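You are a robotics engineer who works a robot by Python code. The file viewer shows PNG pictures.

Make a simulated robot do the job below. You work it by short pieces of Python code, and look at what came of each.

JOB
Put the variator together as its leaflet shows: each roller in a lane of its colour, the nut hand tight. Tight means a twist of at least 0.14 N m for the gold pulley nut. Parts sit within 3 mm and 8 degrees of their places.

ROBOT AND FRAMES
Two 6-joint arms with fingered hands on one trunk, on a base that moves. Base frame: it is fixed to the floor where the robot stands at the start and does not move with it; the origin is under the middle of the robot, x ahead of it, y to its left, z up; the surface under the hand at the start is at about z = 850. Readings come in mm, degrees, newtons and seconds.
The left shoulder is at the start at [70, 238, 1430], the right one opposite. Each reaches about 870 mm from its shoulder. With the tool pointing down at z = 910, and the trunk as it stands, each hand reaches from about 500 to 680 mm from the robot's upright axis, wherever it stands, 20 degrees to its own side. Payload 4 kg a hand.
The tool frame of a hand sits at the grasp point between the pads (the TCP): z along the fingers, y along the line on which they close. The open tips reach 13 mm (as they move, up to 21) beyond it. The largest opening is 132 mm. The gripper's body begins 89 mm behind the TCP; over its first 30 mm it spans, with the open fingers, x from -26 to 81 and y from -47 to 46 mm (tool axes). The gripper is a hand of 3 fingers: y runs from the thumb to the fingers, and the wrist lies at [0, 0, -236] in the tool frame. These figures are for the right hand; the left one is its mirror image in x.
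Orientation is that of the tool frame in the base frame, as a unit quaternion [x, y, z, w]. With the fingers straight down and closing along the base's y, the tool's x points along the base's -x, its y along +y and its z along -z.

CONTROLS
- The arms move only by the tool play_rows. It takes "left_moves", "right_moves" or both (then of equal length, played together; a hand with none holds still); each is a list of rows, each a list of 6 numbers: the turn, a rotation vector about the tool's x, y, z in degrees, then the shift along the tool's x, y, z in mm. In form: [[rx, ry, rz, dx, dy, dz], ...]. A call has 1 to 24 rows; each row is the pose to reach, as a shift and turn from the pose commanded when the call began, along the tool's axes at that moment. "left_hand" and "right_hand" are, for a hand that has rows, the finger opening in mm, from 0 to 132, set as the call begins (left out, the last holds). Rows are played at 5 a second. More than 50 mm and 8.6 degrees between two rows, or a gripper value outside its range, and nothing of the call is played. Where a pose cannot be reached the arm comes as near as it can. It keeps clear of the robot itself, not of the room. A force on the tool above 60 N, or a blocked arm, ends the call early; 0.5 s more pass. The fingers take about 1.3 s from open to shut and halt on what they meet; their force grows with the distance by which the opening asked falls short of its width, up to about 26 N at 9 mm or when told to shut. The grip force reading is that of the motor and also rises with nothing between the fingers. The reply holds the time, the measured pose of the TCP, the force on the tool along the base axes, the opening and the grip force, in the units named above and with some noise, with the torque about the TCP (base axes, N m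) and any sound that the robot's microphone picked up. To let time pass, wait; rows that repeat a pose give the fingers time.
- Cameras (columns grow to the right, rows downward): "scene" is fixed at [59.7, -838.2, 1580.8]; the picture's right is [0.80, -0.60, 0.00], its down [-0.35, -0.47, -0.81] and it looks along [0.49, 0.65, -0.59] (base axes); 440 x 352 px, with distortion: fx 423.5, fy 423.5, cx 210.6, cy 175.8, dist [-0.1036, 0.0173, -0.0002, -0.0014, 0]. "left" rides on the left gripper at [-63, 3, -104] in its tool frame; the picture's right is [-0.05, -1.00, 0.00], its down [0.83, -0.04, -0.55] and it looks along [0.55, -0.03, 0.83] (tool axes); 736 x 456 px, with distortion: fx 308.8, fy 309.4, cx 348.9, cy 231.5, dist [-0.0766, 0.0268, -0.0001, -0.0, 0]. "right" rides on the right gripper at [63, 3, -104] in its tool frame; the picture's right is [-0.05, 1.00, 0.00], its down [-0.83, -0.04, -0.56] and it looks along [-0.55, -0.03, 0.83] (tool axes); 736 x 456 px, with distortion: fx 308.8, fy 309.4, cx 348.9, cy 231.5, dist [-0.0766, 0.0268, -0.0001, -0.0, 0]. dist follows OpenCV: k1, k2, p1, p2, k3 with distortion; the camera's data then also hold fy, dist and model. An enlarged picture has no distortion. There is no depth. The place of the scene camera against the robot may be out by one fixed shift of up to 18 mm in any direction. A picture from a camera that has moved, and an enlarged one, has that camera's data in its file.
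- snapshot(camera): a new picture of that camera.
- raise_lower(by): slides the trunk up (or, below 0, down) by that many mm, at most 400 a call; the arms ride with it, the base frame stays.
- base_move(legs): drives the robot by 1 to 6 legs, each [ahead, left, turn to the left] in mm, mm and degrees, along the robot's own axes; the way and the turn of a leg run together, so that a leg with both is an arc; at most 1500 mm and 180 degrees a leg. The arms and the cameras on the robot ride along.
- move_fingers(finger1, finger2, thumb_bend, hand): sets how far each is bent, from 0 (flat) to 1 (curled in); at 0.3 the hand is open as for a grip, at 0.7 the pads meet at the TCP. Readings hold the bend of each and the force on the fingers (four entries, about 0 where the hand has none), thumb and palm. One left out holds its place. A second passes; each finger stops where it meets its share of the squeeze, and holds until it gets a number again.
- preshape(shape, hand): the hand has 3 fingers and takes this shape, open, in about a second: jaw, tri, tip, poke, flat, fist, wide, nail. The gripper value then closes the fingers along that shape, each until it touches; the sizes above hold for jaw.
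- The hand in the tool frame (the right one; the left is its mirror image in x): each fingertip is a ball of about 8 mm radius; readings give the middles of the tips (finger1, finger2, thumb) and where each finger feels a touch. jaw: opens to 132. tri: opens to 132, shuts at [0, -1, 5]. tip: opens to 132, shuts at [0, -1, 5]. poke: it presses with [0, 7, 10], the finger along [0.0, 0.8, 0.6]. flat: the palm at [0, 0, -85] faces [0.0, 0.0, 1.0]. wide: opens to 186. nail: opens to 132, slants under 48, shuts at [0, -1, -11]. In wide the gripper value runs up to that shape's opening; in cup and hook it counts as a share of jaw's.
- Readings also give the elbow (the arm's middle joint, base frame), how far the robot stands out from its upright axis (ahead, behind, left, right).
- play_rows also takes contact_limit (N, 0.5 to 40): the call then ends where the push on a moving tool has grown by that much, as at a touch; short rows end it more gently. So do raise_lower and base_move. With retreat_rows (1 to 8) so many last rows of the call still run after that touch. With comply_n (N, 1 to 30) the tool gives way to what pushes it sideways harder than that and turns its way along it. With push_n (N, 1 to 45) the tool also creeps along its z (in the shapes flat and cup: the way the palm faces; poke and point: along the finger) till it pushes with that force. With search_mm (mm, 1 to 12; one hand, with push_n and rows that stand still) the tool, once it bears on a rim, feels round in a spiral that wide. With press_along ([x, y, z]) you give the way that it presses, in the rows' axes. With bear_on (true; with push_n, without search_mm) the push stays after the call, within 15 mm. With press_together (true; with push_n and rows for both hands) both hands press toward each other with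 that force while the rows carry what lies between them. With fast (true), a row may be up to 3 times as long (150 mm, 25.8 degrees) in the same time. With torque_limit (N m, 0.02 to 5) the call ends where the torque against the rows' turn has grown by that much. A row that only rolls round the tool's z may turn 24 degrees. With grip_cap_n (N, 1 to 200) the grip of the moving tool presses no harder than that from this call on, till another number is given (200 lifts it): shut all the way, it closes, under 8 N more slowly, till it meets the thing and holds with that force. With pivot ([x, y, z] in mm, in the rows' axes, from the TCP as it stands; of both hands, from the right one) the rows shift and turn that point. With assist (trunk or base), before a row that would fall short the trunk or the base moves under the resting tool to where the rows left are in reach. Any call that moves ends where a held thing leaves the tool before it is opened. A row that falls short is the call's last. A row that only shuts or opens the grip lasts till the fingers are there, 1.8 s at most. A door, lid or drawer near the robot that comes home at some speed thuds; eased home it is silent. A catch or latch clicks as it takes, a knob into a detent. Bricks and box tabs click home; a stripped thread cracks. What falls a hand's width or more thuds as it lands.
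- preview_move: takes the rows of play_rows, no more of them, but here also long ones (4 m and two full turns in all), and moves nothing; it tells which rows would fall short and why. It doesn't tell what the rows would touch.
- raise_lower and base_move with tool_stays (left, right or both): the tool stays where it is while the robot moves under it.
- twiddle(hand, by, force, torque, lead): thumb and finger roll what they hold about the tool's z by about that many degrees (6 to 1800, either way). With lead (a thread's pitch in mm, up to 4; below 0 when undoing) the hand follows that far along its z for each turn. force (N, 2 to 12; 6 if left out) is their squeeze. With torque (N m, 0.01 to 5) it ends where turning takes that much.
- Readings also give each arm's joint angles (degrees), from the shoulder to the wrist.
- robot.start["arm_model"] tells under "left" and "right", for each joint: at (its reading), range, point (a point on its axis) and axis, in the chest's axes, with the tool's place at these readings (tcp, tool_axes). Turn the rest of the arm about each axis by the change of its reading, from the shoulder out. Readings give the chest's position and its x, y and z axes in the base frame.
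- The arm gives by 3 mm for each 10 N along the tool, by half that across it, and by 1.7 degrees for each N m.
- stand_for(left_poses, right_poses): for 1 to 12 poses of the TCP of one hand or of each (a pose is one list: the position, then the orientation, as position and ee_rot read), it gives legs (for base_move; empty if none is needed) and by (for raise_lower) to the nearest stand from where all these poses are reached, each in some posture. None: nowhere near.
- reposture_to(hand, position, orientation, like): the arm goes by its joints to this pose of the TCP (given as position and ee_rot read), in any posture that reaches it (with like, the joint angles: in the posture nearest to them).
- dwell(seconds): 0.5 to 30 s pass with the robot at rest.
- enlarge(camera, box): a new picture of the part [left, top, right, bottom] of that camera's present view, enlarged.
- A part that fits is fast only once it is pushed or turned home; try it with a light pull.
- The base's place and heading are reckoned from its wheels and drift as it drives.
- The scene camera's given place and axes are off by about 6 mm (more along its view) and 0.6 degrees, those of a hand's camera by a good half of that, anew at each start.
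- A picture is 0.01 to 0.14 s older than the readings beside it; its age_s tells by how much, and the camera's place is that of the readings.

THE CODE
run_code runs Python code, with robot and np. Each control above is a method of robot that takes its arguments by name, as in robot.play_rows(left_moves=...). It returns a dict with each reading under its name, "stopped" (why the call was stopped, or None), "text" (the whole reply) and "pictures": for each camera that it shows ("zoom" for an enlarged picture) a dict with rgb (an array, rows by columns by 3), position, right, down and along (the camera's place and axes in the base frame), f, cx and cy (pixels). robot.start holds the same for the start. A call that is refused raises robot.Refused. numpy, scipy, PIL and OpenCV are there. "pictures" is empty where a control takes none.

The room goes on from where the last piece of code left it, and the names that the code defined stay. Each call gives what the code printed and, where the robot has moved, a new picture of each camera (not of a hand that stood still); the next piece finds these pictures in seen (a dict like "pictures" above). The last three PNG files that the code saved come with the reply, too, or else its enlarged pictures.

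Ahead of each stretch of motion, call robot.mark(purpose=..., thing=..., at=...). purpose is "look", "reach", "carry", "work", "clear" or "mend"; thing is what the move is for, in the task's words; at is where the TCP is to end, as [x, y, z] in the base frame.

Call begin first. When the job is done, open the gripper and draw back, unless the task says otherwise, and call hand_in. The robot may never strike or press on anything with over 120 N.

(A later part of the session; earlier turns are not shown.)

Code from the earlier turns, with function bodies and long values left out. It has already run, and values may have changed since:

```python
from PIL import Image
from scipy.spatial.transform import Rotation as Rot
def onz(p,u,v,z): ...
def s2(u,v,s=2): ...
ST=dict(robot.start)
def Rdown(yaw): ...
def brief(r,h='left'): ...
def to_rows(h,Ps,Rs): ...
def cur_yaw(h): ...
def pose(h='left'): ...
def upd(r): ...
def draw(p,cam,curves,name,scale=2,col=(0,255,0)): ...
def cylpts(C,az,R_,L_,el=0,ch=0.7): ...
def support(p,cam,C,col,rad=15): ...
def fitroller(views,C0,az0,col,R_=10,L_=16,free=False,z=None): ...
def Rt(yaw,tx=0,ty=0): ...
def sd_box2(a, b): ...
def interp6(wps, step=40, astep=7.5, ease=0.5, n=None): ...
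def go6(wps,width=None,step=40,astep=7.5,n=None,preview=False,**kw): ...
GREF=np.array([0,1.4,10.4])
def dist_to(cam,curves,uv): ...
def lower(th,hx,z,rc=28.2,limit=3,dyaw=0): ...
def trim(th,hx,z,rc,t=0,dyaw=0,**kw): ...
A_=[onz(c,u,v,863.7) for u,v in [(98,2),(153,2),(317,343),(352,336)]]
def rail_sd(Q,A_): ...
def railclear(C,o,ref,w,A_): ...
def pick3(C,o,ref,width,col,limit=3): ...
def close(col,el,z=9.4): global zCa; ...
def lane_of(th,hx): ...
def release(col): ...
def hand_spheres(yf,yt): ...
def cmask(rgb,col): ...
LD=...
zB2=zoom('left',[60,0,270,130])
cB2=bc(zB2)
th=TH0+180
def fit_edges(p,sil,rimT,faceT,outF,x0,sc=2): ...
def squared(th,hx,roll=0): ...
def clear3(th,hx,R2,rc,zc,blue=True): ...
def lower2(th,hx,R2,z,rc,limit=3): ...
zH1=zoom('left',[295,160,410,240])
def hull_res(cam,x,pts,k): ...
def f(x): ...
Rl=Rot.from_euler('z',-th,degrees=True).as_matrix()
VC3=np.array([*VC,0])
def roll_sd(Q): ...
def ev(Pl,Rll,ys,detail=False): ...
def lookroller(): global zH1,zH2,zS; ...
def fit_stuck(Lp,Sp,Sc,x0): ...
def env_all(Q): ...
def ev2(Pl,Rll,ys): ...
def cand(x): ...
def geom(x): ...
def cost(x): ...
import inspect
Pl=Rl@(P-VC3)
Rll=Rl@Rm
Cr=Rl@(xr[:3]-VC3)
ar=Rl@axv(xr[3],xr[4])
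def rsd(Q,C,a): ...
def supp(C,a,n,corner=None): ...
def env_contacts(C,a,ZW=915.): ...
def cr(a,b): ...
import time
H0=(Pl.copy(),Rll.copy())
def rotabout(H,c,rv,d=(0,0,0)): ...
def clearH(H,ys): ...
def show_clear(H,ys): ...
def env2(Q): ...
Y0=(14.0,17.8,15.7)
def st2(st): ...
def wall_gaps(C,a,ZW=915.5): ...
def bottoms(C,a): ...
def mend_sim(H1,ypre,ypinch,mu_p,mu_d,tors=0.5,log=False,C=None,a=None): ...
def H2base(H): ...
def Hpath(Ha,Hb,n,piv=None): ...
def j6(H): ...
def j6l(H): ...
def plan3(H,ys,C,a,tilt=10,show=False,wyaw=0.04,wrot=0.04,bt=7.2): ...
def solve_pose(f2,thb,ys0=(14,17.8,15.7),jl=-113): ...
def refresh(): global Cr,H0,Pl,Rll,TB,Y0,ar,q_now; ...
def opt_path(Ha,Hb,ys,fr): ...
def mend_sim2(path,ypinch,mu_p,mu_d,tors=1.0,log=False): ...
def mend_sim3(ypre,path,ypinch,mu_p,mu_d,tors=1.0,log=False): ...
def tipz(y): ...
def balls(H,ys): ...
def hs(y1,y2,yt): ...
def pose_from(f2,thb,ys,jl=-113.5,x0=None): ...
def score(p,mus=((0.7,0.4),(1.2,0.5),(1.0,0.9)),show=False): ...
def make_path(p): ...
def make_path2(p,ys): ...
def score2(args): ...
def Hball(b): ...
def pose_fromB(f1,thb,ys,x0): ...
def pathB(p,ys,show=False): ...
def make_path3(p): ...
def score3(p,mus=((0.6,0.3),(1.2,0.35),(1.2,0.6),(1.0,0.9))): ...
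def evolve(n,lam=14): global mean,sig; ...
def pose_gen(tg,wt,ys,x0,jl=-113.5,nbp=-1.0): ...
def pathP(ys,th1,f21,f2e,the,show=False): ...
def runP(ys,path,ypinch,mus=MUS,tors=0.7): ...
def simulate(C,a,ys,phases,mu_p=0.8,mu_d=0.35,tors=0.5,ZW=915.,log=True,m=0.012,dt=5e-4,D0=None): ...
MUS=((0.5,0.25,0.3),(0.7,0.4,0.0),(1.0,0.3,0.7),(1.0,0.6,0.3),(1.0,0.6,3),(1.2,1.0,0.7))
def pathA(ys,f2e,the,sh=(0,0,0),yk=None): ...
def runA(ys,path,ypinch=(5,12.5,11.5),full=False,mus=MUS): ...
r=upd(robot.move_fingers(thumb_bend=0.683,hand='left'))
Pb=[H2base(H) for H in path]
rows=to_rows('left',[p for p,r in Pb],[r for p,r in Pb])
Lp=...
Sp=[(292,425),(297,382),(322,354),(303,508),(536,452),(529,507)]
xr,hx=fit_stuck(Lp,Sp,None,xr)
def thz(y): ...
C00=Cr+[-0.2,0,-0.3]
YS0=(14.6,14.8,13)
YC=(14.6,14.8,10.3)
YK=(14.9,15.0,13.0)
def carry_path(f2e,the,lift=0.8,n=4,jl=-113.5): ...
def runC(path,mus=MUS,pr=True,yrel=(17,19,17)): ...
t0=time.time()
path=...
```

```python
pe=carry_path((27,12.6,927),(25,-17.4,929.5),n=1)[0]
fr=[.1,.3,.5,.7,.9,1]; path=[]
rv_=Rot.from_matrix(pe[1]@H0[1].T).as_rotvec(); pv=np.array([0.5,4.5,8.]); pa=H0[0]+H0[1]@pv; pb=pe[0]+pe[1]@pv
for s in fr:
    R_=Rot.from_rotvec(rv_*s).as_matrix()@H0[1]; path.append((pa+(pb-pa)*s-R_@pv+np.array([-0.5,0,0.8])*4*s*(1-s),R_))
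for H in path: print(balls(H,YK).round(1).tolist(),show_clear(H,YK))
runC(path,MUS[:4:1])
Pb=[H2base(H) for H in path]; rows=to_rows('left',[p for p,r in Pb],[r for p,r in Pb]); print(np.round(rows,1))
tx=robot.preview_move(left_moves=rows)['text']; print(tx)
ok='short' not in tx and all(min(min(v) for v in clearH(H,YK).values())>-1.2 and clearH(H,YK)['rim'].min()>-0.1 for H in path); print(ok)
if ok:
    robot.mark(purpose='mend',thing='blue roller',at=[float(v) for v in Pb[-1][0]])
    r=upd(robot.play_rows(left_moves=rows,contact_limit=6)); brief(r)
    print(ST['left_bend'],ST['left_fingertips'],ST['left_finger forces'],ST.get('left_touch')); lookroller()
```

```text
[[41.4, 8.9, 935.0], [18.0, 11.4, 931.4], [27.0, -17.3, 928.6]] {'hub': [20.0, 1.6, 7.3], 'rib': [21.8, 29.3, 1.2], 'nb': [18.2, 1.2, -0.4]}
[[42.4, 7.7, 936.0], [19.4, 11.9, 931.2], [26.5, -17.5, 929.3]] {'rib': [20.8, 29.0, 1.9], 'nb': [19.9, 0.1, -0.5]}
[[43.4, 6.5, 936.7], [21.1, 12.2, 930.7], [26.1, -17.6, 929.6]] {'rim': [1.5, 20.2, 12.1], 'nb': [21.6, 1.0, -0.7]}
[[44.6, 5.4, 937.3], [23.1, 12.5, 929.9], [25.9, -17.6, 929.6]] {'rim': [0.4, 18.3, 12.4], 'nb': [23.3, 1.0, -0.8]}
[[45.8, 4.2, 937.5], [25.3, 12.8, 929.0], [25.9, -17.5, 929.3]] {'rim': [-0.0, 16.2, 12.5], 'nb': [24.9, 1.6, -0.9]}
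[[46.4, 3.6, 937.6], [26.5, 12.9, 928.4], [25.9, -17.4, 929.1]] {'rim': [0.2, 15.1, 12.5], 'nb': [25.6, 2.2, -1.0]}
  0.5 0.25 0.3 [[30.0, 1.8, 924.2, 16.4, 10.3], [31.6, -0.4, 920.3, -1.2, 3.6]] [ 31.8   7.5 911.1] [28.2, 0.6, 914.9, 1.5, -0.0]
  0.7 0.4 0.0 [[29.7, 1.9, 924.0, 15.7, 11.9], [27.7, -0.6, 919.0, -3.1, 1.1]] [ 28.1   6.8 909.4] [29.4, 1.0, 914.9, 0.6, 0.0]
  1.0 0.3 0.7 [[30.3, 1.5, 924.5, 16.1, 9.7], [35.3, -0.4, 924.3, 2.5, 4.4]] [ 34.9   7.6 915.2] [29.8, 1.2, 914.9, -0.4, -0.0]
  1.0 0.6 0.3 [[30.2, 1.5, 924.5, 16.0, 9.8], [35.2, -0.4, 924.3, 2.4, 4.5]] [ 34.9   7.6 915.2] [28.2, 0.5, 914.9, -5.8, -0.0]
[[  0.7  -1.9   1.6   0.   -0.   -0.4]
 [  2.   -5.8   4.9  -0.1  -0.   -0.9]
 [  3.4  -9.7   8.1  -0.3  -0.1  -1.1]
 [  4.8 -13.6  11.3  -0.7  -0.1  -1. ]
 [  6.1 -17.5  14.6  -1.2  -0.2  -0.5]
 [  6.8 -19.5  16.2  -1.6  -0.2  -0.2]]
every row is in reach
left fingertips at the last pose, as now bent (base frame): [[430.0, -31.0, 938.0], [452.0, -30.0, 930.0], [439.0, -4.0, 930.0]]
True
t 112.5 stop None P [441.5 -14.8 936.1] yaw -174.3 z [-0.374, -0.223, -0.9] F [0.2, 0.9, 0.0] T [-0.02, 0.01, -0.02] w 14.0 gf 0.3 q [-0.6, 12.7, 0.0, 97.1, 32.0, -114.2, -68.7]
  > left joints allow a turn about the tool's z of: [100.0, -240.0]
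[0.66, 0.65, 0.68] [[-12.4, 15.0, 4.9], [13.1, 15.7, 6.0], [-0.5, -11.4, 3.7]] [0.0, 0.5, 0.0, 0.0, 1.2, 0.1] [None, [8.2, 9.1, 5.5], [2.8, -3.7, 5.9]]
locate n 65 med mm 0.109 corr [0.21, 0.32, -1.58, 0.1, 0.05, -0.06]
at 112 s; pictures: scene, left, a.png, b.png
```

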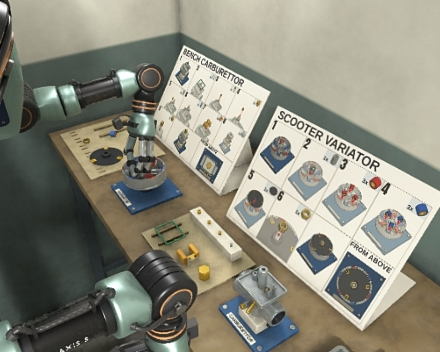

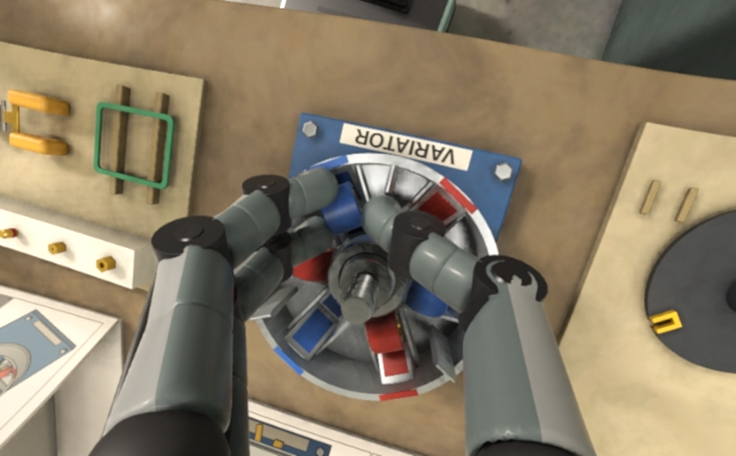

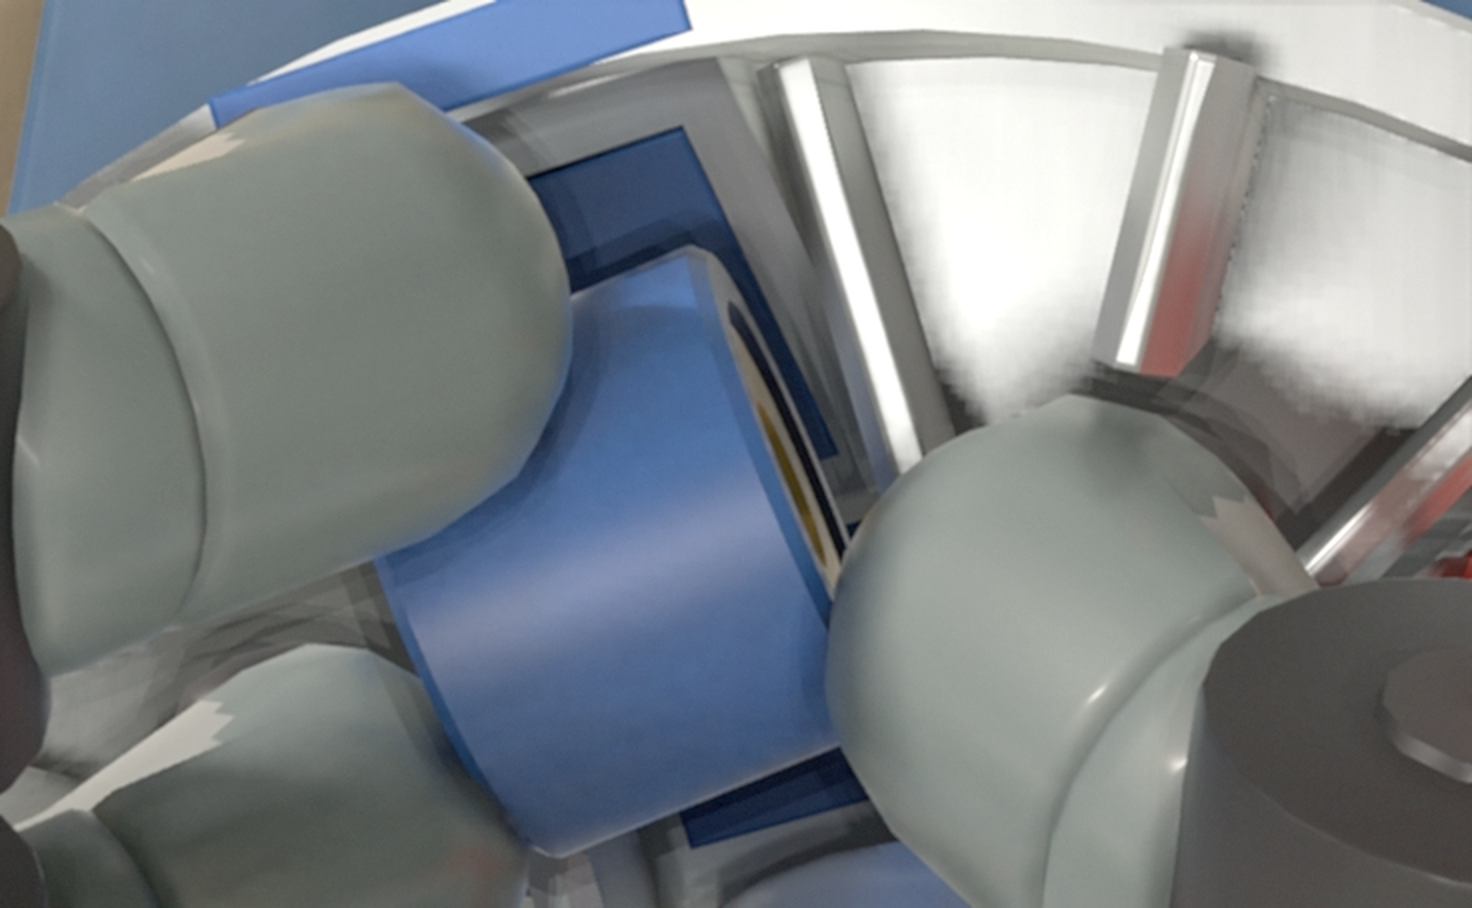

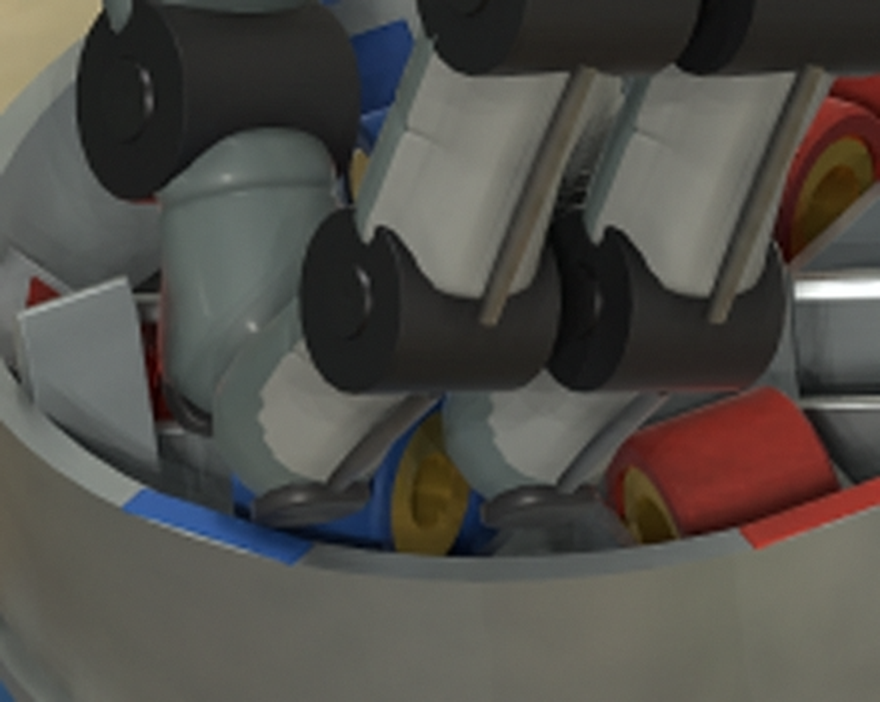

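```python
Lp=[(575,294),(690,246),(712,255),(745,320),(800,435),(845,545),(835,745),(700,805),(560,856),(535,848),(470,770),(420,680),(375,560)]
Sp=[(232,495)]
x0=np.r_[Rl.T@np.array([35,-0.4,924.3])+VC3,th+92,4]
xr,hx=fit_stuck(Lp,Sp,(433,487),x0)
ST['left_fingertips']=[[-12.2,14.9,4.9],[11.8,15.4,5.1],[0,-12.0,2.9]]
refresh()
for tp in ST['left_touch'][1:]:
    q=Rll@np.array(tp)+Pl; d=q-Cr; print('touch',q,'axial %.1f radial %.1f'%(d@ar,np.linalg.norm(d-(d@ar)*ar)))
```

```text
[-0.1, -0.2, -0.2, 0.0, 0.0, 0.0, -0.0, -0.2, 0.0, -0.0, 0.0, -0.1, 0.0, 0.0, -0.2, 0.0]
lane [ 34.7    0.46 923.93] daz 6.1 el 5.5
in tool [ 1.83  5.14 12.42 63.9  -5.63]
balls [[46.5, 3.7, 938.1], [26.7, 13.5, 928.7], [26.3, -16.4, 929.8]] bottoms [[33.8, 8.6, 915.0], [35.4, -5.8, 913.6]] gaps [0.3 2.5] hub 7.0 to roller [np.float64(0.8), np.float64(-0.9), np.float64(-0.3)] {'rim': [0.7, 14.6, 13.0], 'nb': [25.8, 2.2, 0.0]}
touch [ 27.72   6.35 928.48] axial 7.0 radial 7.4
touch [ 28.07  -7.52 927.66] axial -6.8 radial 8.7
at 112 s; pictures: a.png, b.png
```

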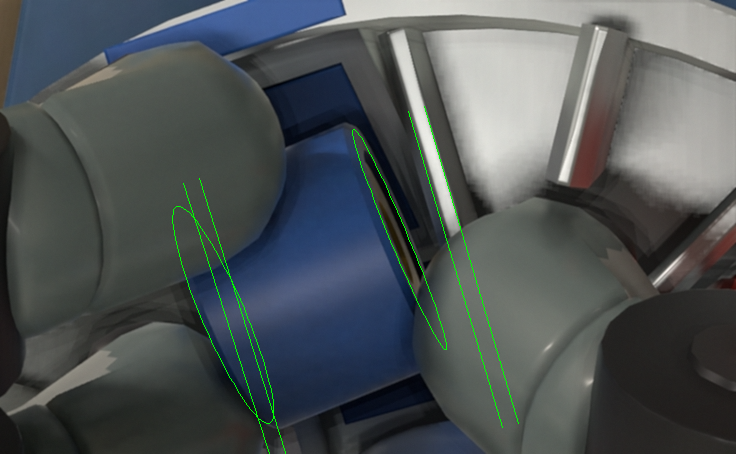

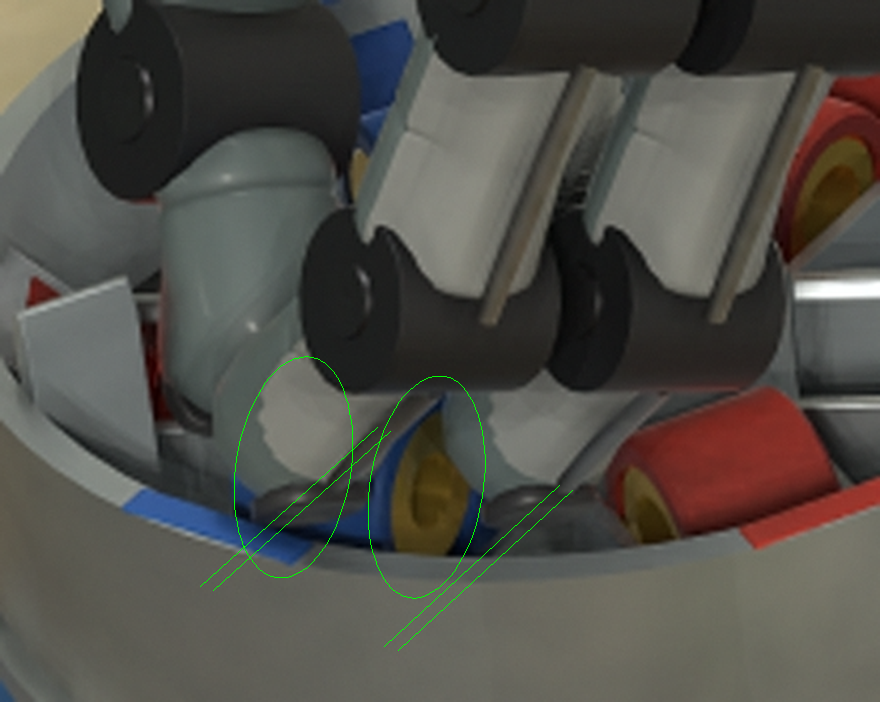

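```python
x,H2=plan3(H0,Y0,Cr,ar,tilt=5,show=True,wyaw=0.15,wrot=0.08,bt=7.3); print(j6(H2))
for lab,Hh in (('as is',H0),('shifted',H2)):
  for mu_p,mu_d,tors in MUS[2:]:
    r=simulate(Cr,ar,(14.9,15.4,12.0),[(0.1,H0,(14.9,15.2,10.5),(3,3,3)),(0.3,Hh,None,None),(0.6,Hh,(16,18,15),(3,3,3))],mu_p,mu_d,tors,ZW=915.3,log=False)
    print(lab,[np.round(v,1).tolist() for v in r])
```

```text
plan [ 1.   -1.62 -0.4   1.95 -0.29 -1.39] bottoms [[35.0, 7.3, 914.9], [36.2, -7.1, 913.0]] yaw 4.8 tilt 7.5 {'rim': [0.5, 14.2, 11.6], 'rib': [16.2, 25.7, 1.5], 'nb': [27.7, 4.1, -0.8]} [[47.5, 1.3, 937.8], [28.1, 11.8, 928.8], [26.7, -17.9, 928.8]]
-112.79356567227723
as is [[34.8, 0.5, 923.8, 5.0, 4.2], [34.8, 0.5, 923.8, 5.0, 4.2], [29.8, 1.0, 914.9, 0.2, -0.0]]
as is [[31.1, 0.4, 920.6, 0.9, 5.9], [30.2, 0.4, 920.2, 0.1, 6.1], [28.0, 1.3, 914.9, 2.0, -0.0]]
as is [[34.9, 0.5, 924.0, 5.2, 4.1], [34.9, 0.5, 923.9, 5.1, 4.1], [28.7, 0.1, 914.9, -0.9, 0.0]]
as is [[34.8, 0.5, 923.8, 5.0, 4.2], [34.8, 0.5, 923.8, 5.0, 4.2], [29.3, 1.3, 914.9, -1.2, 0.1]]
shifted [[34.8, 0.5, 923.8, 5.0, 4.2], [35.8, -1.2, 923.4, 3.6, 6.1], [28.4, 0.4, 914.9, -3.2, 0.1]]
shifted [[31.1, 0.4, 920.6, 0.9, 5.9], [31.1, -1.0, 919.7, -1.3, 8.0], [30.1, 0.4, 915.1, -1.1, 1.7]]
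shifted [[34.9, 0.5, 924.0, 5.2, 4.1], [35.9, -1.2, 923.5, 3.8, 6.0], [29.4, -1.4, 914.9, 1.6, 0.0]]
shifted [[34.8, 0.5, 923.8, 5.0, 4.2], [35.8, -1.2, 923.4, 3.6, 6.1], [29.4, 0.5, 915.2, -1.1, 2.9]]
at 112 s; pictures: none, as the robot has not moved
```

```python
H2=rotabout(H0,Cr,(0.5,0,-1.5),(0.6,-1.3,-0.2)); print(show_clear(H2,Y0),j6(H2))
Pb=H2base(H2); rows=to_rows('left',[Pb[0]],[Pb[1]])
robot.mark(purpose='mend',thing='blue roller',at=[float(v) for v in Pb[0]])
r=upd(robot.play_rows(left_moves=rows,contact_limit=6)); brief(r)
print(ST['left_finger forces'],ST.get('left_touch')); 
import copy
zprev=zH1; lookroller(); P,Rm=pose(); C=P+Rm@hx[:3]; print('roller if unmoved in hand',Rl@(C-VC3))
```

```text
{'rim': [0.5, 14.3, 12.2], 'nb': [27.1, 3.5, -0.6]} -113.95129349589305
t 113.2 stop None P [441.1 -14.1 935.3] yaw -175.7 z [-0.375, -0.217, -0.901] F [-0.2, -0.4, 0.9] T [0.0, -0.03, -0.01] w 15.8 gf 0.4 q [-0.7, 12.5, 0.0, 97.1, 31.5, -114.3, -70.3]
  > left joints allow a turn about the tool's z of: [100.0, -240.0]
[0.0, 0.5, 0.0, 0.0, 1.0, 0.1] [None, [8.1, 7.3, 6.2], [3.4, -13.8, 6.2]]
locate n 59 med mm 0.096 corr [-0.25, 0.32, -0.36, 0.04, -0.01, -0.1]
roller if unmoved in hand [ 35.21  -0.04 923.3 ]
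at 113 s; pictures: scene, a.png, b.png
```

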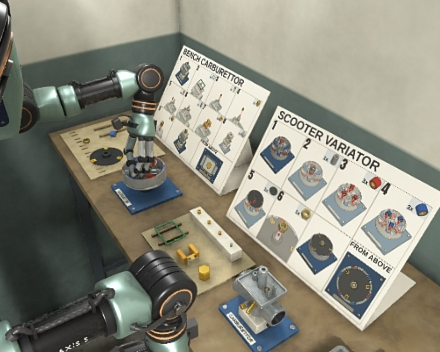

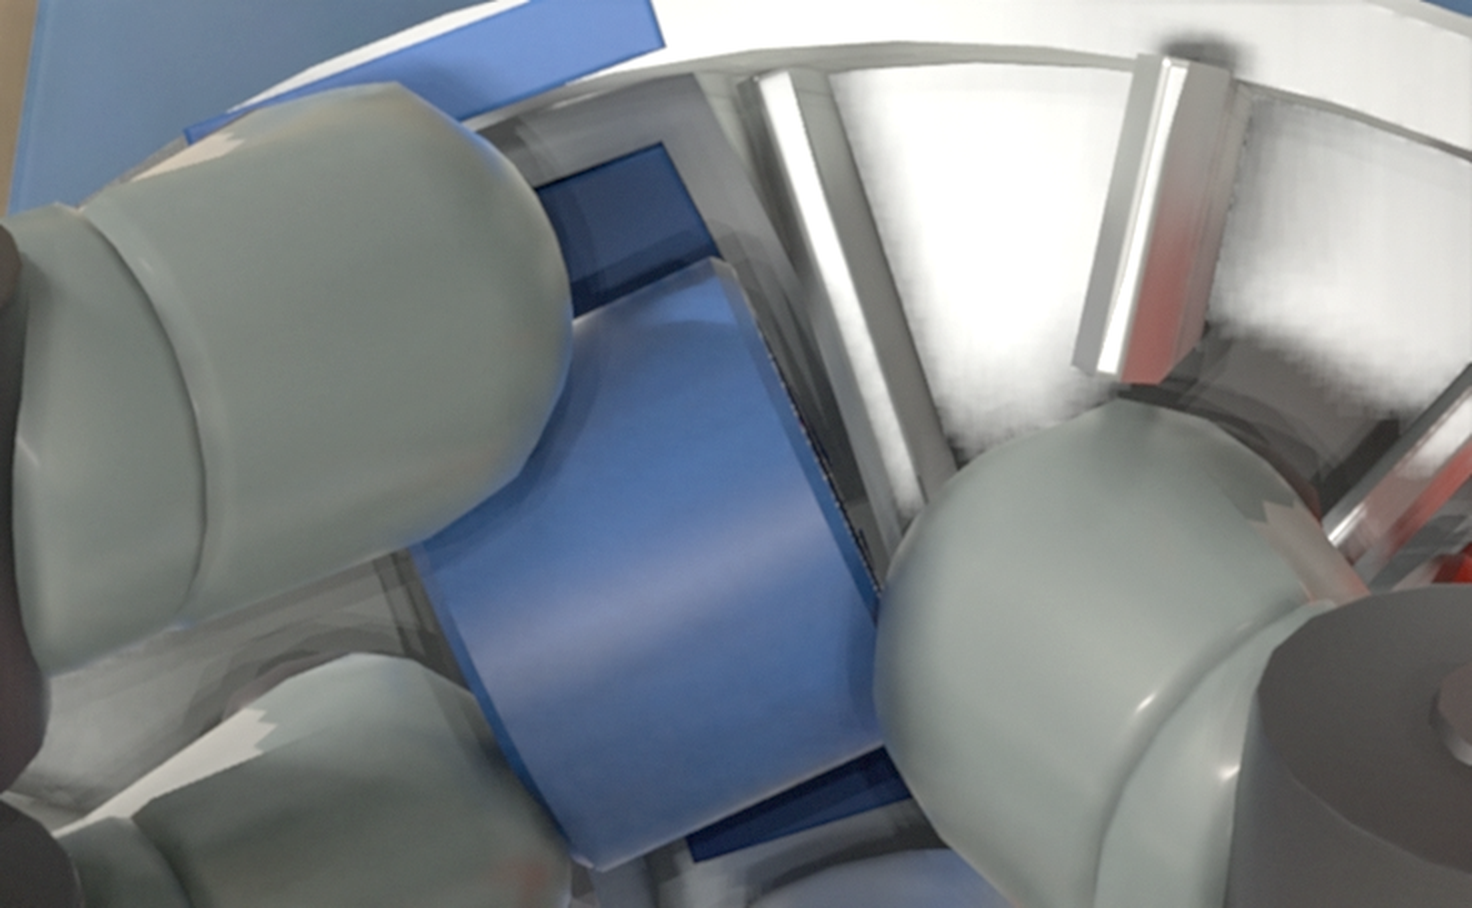

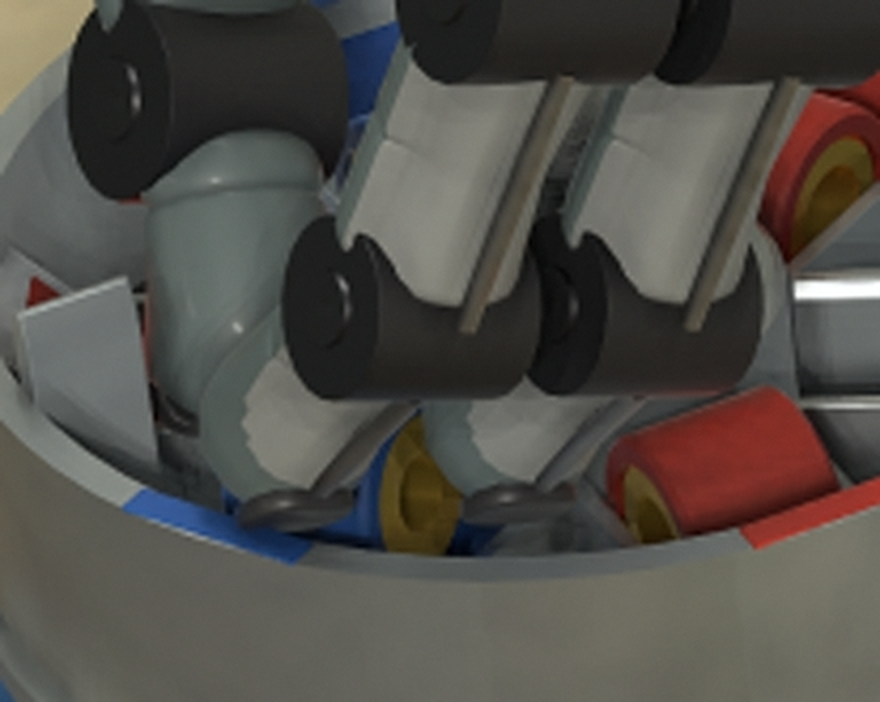

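```python
Lp=[(578,319),(712,258),(735,272),(770,345),(825,470),(872,580),(882,747),(740,810),(605,868),(578,856),(510,770),(460,670),(412,552)]
xr,hx=fit_stuck(Lp,[(222,500)],(425,487),xr)
ST['left_fingertips']=[[-12.2,14.9,4.9],[11.6,14.2,4.9],[0,-13.5,2.9]]
refresh(); print(ST['left_bend'])
```

```text
[-0.1, -0.2, -0.0, -0.1, -0.0, 0.1, -0.1, -0.1, 0.0, 0.2, -0.0, -0.0, 0.0, 0.0, -0.4, 0.1]
lane [ 34.35  -0.92 922.62] daz 5.9 el 9.3
in tool [ 2.43  3.89 12.63 64.18 -9.25]
balls [[47.1, 2.8, 937.4], [27.2, 12.0, 928.2], [25.8, -18.0, 928.8]] bottoms [[33.4, 7.8, 914.2], [34.9, -6.5, 911.9]] gaps [1.  1.2] hub 6.4 to roller [np.float64(1.7), np.float64(-0.9), np.float64(-0.2)] {'rim': [0.0, 14.9, 12.3], 'nb': [26.5, 3.1, -1.6]}
[0.66, 0.66, 0.67]
at 113 s; pictures: a.png, b.png
```

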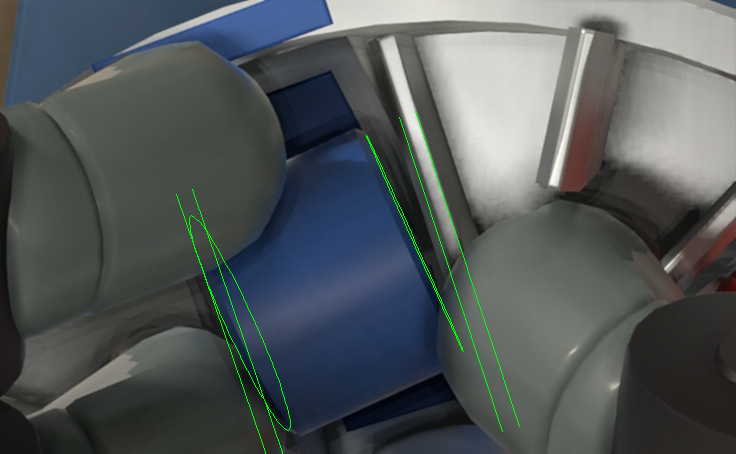

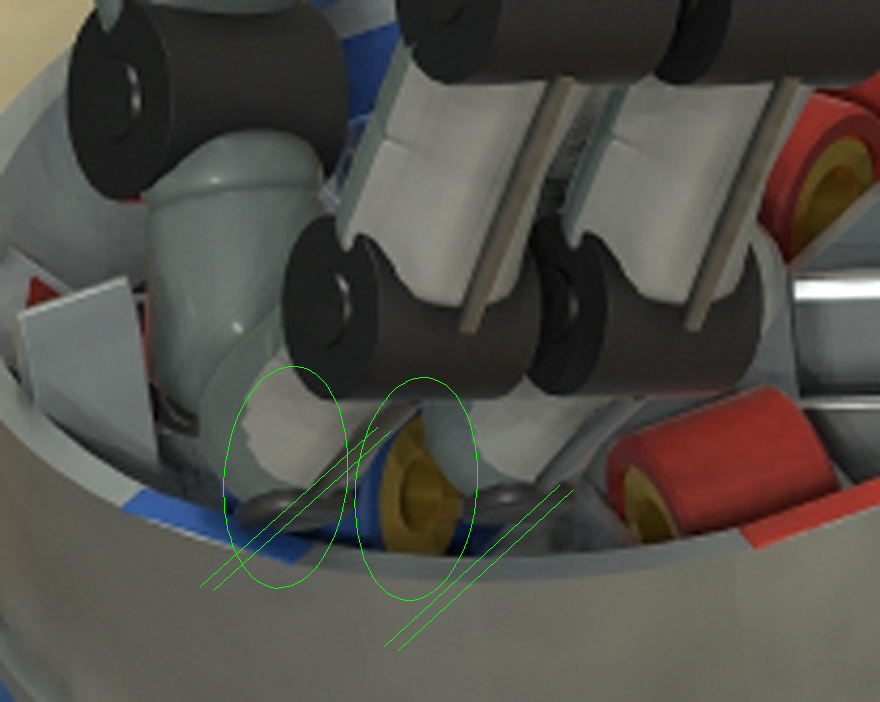

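```python
robot.mark(purpose='clear',thing='blue roller',at=[float(v) for v in pose()[0]])
r=upd(robot.move_fingers(finger2=0.64,hand='left')); brief(r)
print(ST['left_bend'],ST['left_fingertips'],ST['left_finger forces'],ST.get('left_touch')); lookroller()
```

```text
t 114.2 stop None P [441.6 -15.2 935.2] yaw -175.7 z [-0.375, -0.217, -0.901] F [-0.2, 0.0, -0.3] T [-0.03, -0.02, 0.0] w 14.3 gf 0.3 q [-0.7, 12.6, 0.0, 97.1, 31.6, -114.3, -70.3]
[0.66, 0.64, 0.68] [[-12.4, 15.0, 4.9], [11.7, 17.4, 5.2], [0.2, -12.5, 3.7]] [0.0, 0.0, 0.1, 0.0, 0.7, 0.1] [None, None, [3.8, -9.0, 7.3]]
locate n 61 med mm 0.079 corr [-0.62, 0.49, -0.79, 0.04, 0.02, -0.18]
at 115 s; pictures: scene, a.png, b.png
```

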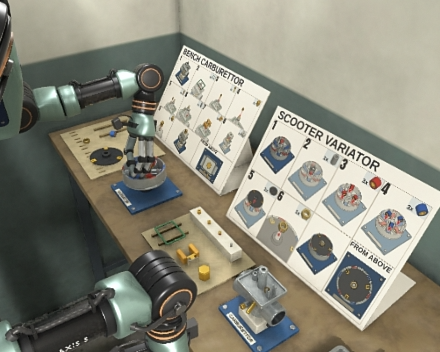

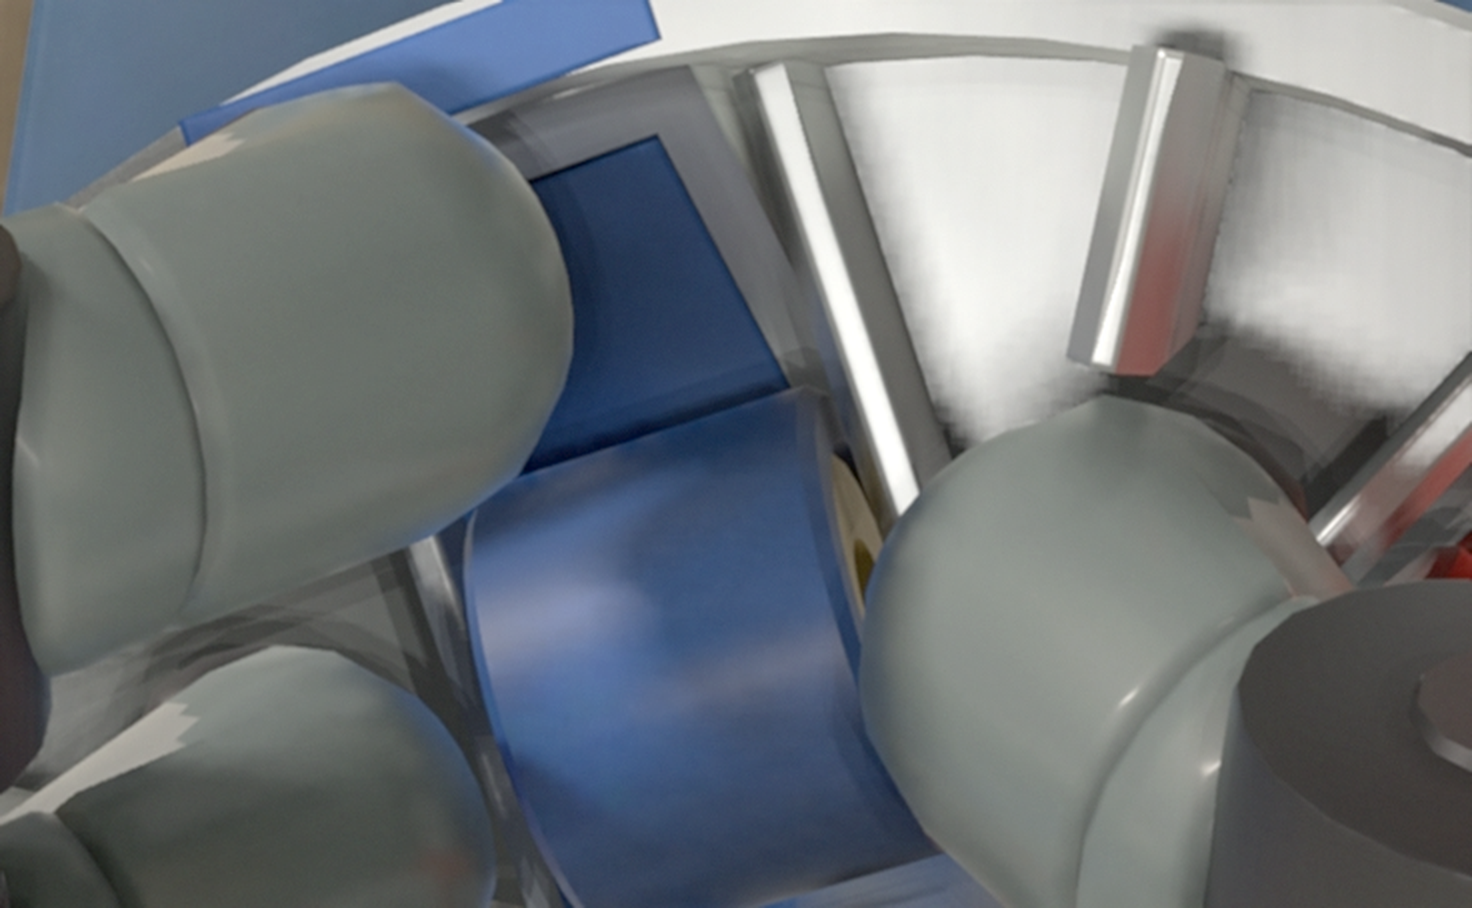

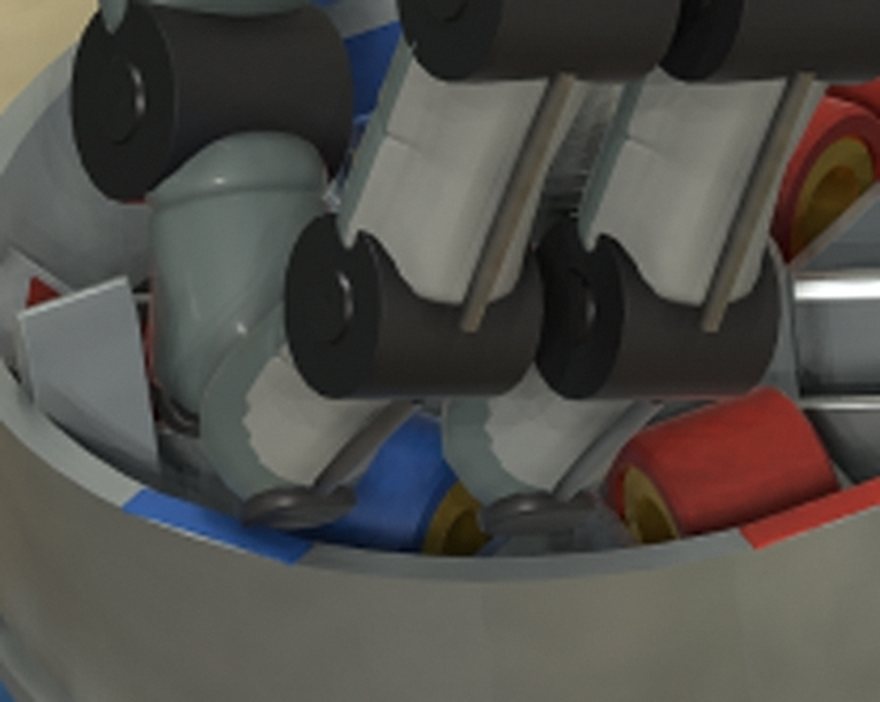

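```python
import types
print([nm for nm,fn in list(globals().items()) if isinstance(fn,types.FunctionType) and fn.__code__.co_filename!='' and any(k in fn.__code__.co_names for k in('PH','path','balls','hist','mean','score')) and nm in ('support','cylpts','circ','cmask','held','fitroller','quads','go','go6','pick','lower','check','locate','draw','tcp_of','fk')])
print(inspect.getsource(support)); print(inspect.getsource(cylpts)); print(A_, GREF)
C=np.array([528.4,307.0,866.])
draw(zB2,cB2,cylpts(C,129.5,9.85,15)+[np.array(A_)[[0,1,3,2,0]]],'a.png',2)
Image.fromarray(LD['rgb']).resize((1472,912),Image.LANCZOS).save('b.png')
```

```text
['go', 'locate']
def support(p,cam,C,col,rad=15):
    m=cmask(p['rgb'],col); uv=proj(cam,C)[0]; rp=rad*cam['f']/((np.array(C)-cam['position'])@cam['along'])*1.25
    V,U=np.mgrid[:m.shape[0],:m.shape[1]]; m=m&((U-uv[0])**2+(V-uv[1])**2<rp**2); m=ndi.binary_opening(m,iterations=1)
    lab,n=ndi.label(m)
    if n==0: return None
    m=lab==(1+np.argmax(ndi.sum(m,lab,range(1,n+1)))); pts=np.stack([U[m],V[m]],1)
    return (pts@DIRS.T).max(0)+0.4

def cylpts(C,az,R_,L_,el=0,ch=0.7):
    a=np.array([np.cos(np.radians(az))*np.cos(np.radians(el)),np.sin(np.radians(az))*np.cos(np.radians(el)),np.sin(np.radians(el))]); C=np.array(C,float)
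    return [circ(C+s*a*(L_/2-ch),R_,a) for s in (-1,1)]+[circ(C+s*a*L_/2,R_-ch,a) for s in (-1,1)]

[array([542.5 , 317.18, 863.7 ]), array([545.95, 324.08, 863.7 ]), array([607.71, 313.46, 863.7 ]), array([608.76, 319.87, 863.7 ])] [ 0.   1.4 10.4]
at 115 s; pictures: a.png, b.png
```

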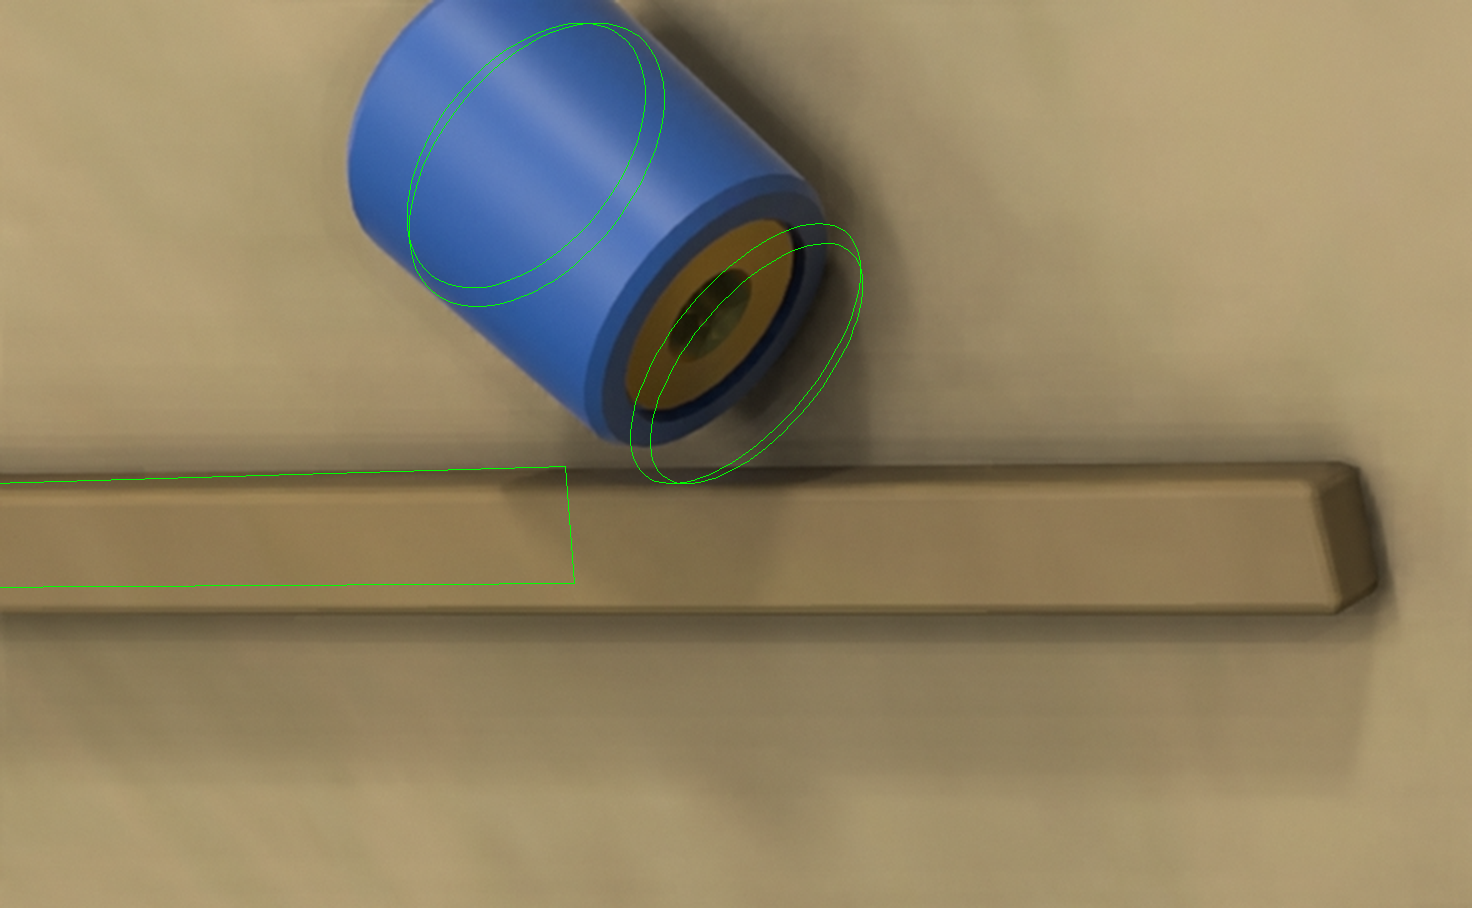

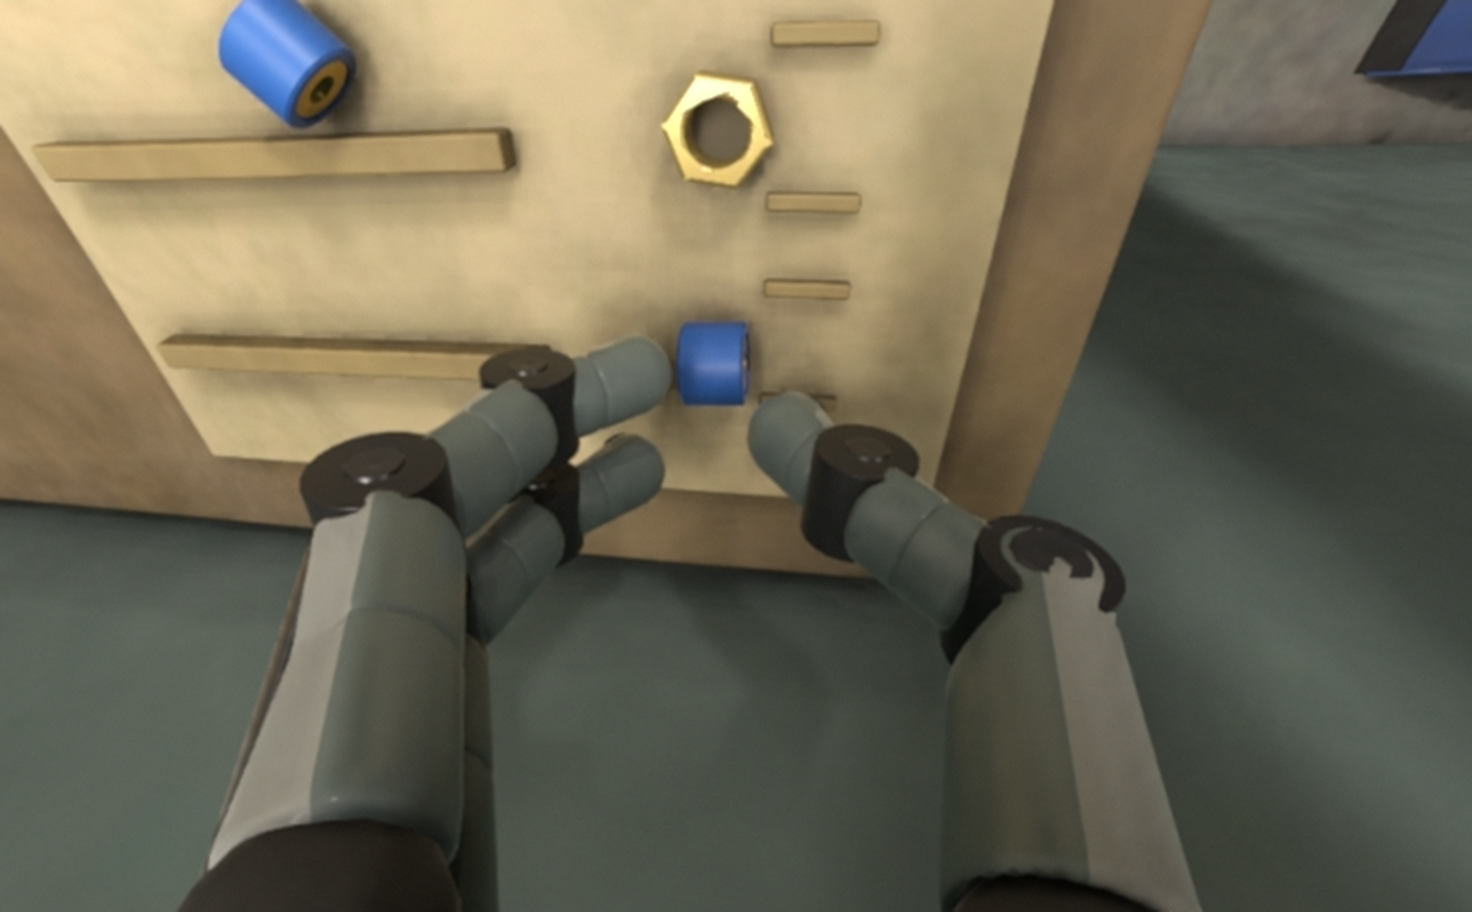

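```python
x,e=fitroller([(zB2,cB2)],(531,304,866),129.5,'blue',9.85,15,z=866); print(x,e)
A2=[onz(cB2,s2(*u),863.7) for u in ((20,492),(20,604),(1310,481),(1335,604))]; print(np.round(A2,1))
Cb=np.array([x[0],x[1],866]); azb=x[2]
for tx_,ty_,rz_ in ((-8,0,9.4),(-9,0,9.6),(-9,3,9.4),(-9,-3,9.4),(-10,0,9.4),(-10,0,9.8)):
    print(tx_,ty_,rz_,railclear(Cb,(azb-90,tx_,ty_),np.array([0.5,0.5,rz_]),24,A2))
e=Rot.from_matrix(Rdown(-175.7).T@pose()[1]).as_euler('XYZ',degrees=True); print(e,cur_yaw('left'))
```

```text
[530.51 304.45 132.12 866.     9.85  15.  ] 0.17759876540599984
Traceback (most recent call last):
  File "code135", line 2, in <module>
    A2=[onz(cB2,s2(*u),863.7) for u in ((20,492),(20,604),(1310,481),(1335,604))]; print(np.round(A2,1))
        ~~~^^^^^^^^^^^^^^^^^^
TypeError: onz() missing 1 required positional argument: 'z'
at 115 s; pictures: none, as the robot has not moved
```

```python
A2=[onz(cB2,*s2(*u),863.7) for u in ((20,492),(20,604),(1310,481),(1335,604))]; print(np.round(A2,1))
Cb=np.array([x[0],x[1],866]); azb=x[2]
for tx_,ty_,rz_ in ((-8,0,9.4),(-9,0,9.6),(-9,3,9.4),(-9,-3,9.4),(-10,0,9.4),(-10,0,9.8)):
    print(tx_,ty_,rz_,railclear(Cb,(azb-90,tx_,ty_),np.array([0.5,0.5,rz_]),24,A2))
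e=Rot.from_matrix(Rdown(-175.7).T@pose()[1]).as_euler('XYZ',degrees=True); print(e,cur_yaw('left'))
```

```text
[[586.  315.3 863.7]
 [591.8 322.1 863.7]
 [490.3 322.2 863.7]
 [490.8 329.4 863.7]]
-8 0 9.4 ([[0.6, 5.4, 21.1], [-0.3, 8.8, 16.0]], np.float64(5.9), np.float64(3.4))
-9 0 9.6 ([[1.1, 5.6, 21.1], [0.1, 9.1, 16.1]], np.float64(6.3), np.float64(3.4))
-9 3 9.4 ([[0.3, 5.8, 20.8], [-0.9, 9.2, 15.8]], np.float64(6.1), np.float64(3.2))
-9 -3 9.4 ([[1.4, 5.2, 21.2], [0.3, 8.8, 16.2]], np.float64(6.1), np.float64(3.2))
-10 0 9.4 ([[1.3, 5.6, 21.0], [0.1, 9.2, 16.0]], np.float64(6.4), np.float64(2.9))
-10 0 9.8 ([[1.7, 5.8, 21.1], [0.5, 9.4, 16.1]], np.float64(6.8), np.float64(3.3))
[-11.58 -22.97   0.22] -175.90942404781214
at 115 s; pictures: none, as the robot has not moved
```

```python
P=pose()[0]; print(P)
wl=[(P+[0,-0.3,8],(-175,-11,-20)),(P+[-3,-1,22],(-170,-8,-11)),(P+[-2,6,44],(-152,-4,-2))]
Ps,Rs=interp6(wl,step=12,astep=7.5)
def cl_base(P_,R_,ys):
    H=(Rl@(P_-VC3),Rl@R_); S_=hs(*ys); Q=S_[:,:3]@H[1].T+H[0]; sh=(sd_box2(np.hypot(Q[:,0],Q[:,1])-6,Q[:,2]-955.5)-S_[:,3]).min()
    return show_clear(H,ys),round(float(sh),1)
for P_,R_ in zip(Ps,Rs): print(P_,cl_base(P_,R_,(15,17.4,12.8)),round(j6((Rl@(P_-VC3),Rl@R_))))
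ob=(azb-90,-9.5,-3); refb=np.array([0.5,0.5,9.5]); Tb=Cb-Rt(*ob)@refb; print(Tb)
wt=[((470,110,985),(-80,-4,0)),((522,275,950),(20,-8,-2)),(Tb+[0,0,28],ob)]
go6(wl+wt,preview=True)
```

```text
[440.85 -13.91 934.3 ]
[440.85 -14.12 940.18] ({}, 14.5) -113
[439.1  -14.69 950.45] ({}, 17.4) -111
[437.86 -14.75 959.58] ({}, 15.9) -109
[437.98 -12.92 968.14] ({}, 13.1) -107
[438.45  -9.76 975.24] ({}, 11.7) -107
[438.85  -7.91 978.3 ] ({}, 11.3) -107
[531.9  302.92 875.3 ]
32 left hand would fall short: row 13, 14, 15, 16 (row 13: joint 6 at its end (1 is at the shoulder); short by 8.0 mm and 91.0 degrees; another posture of the arm reaches the last pose; with assist the robot looks for a place from which the rows are in reach)
at 115 s; pictures: scene
```

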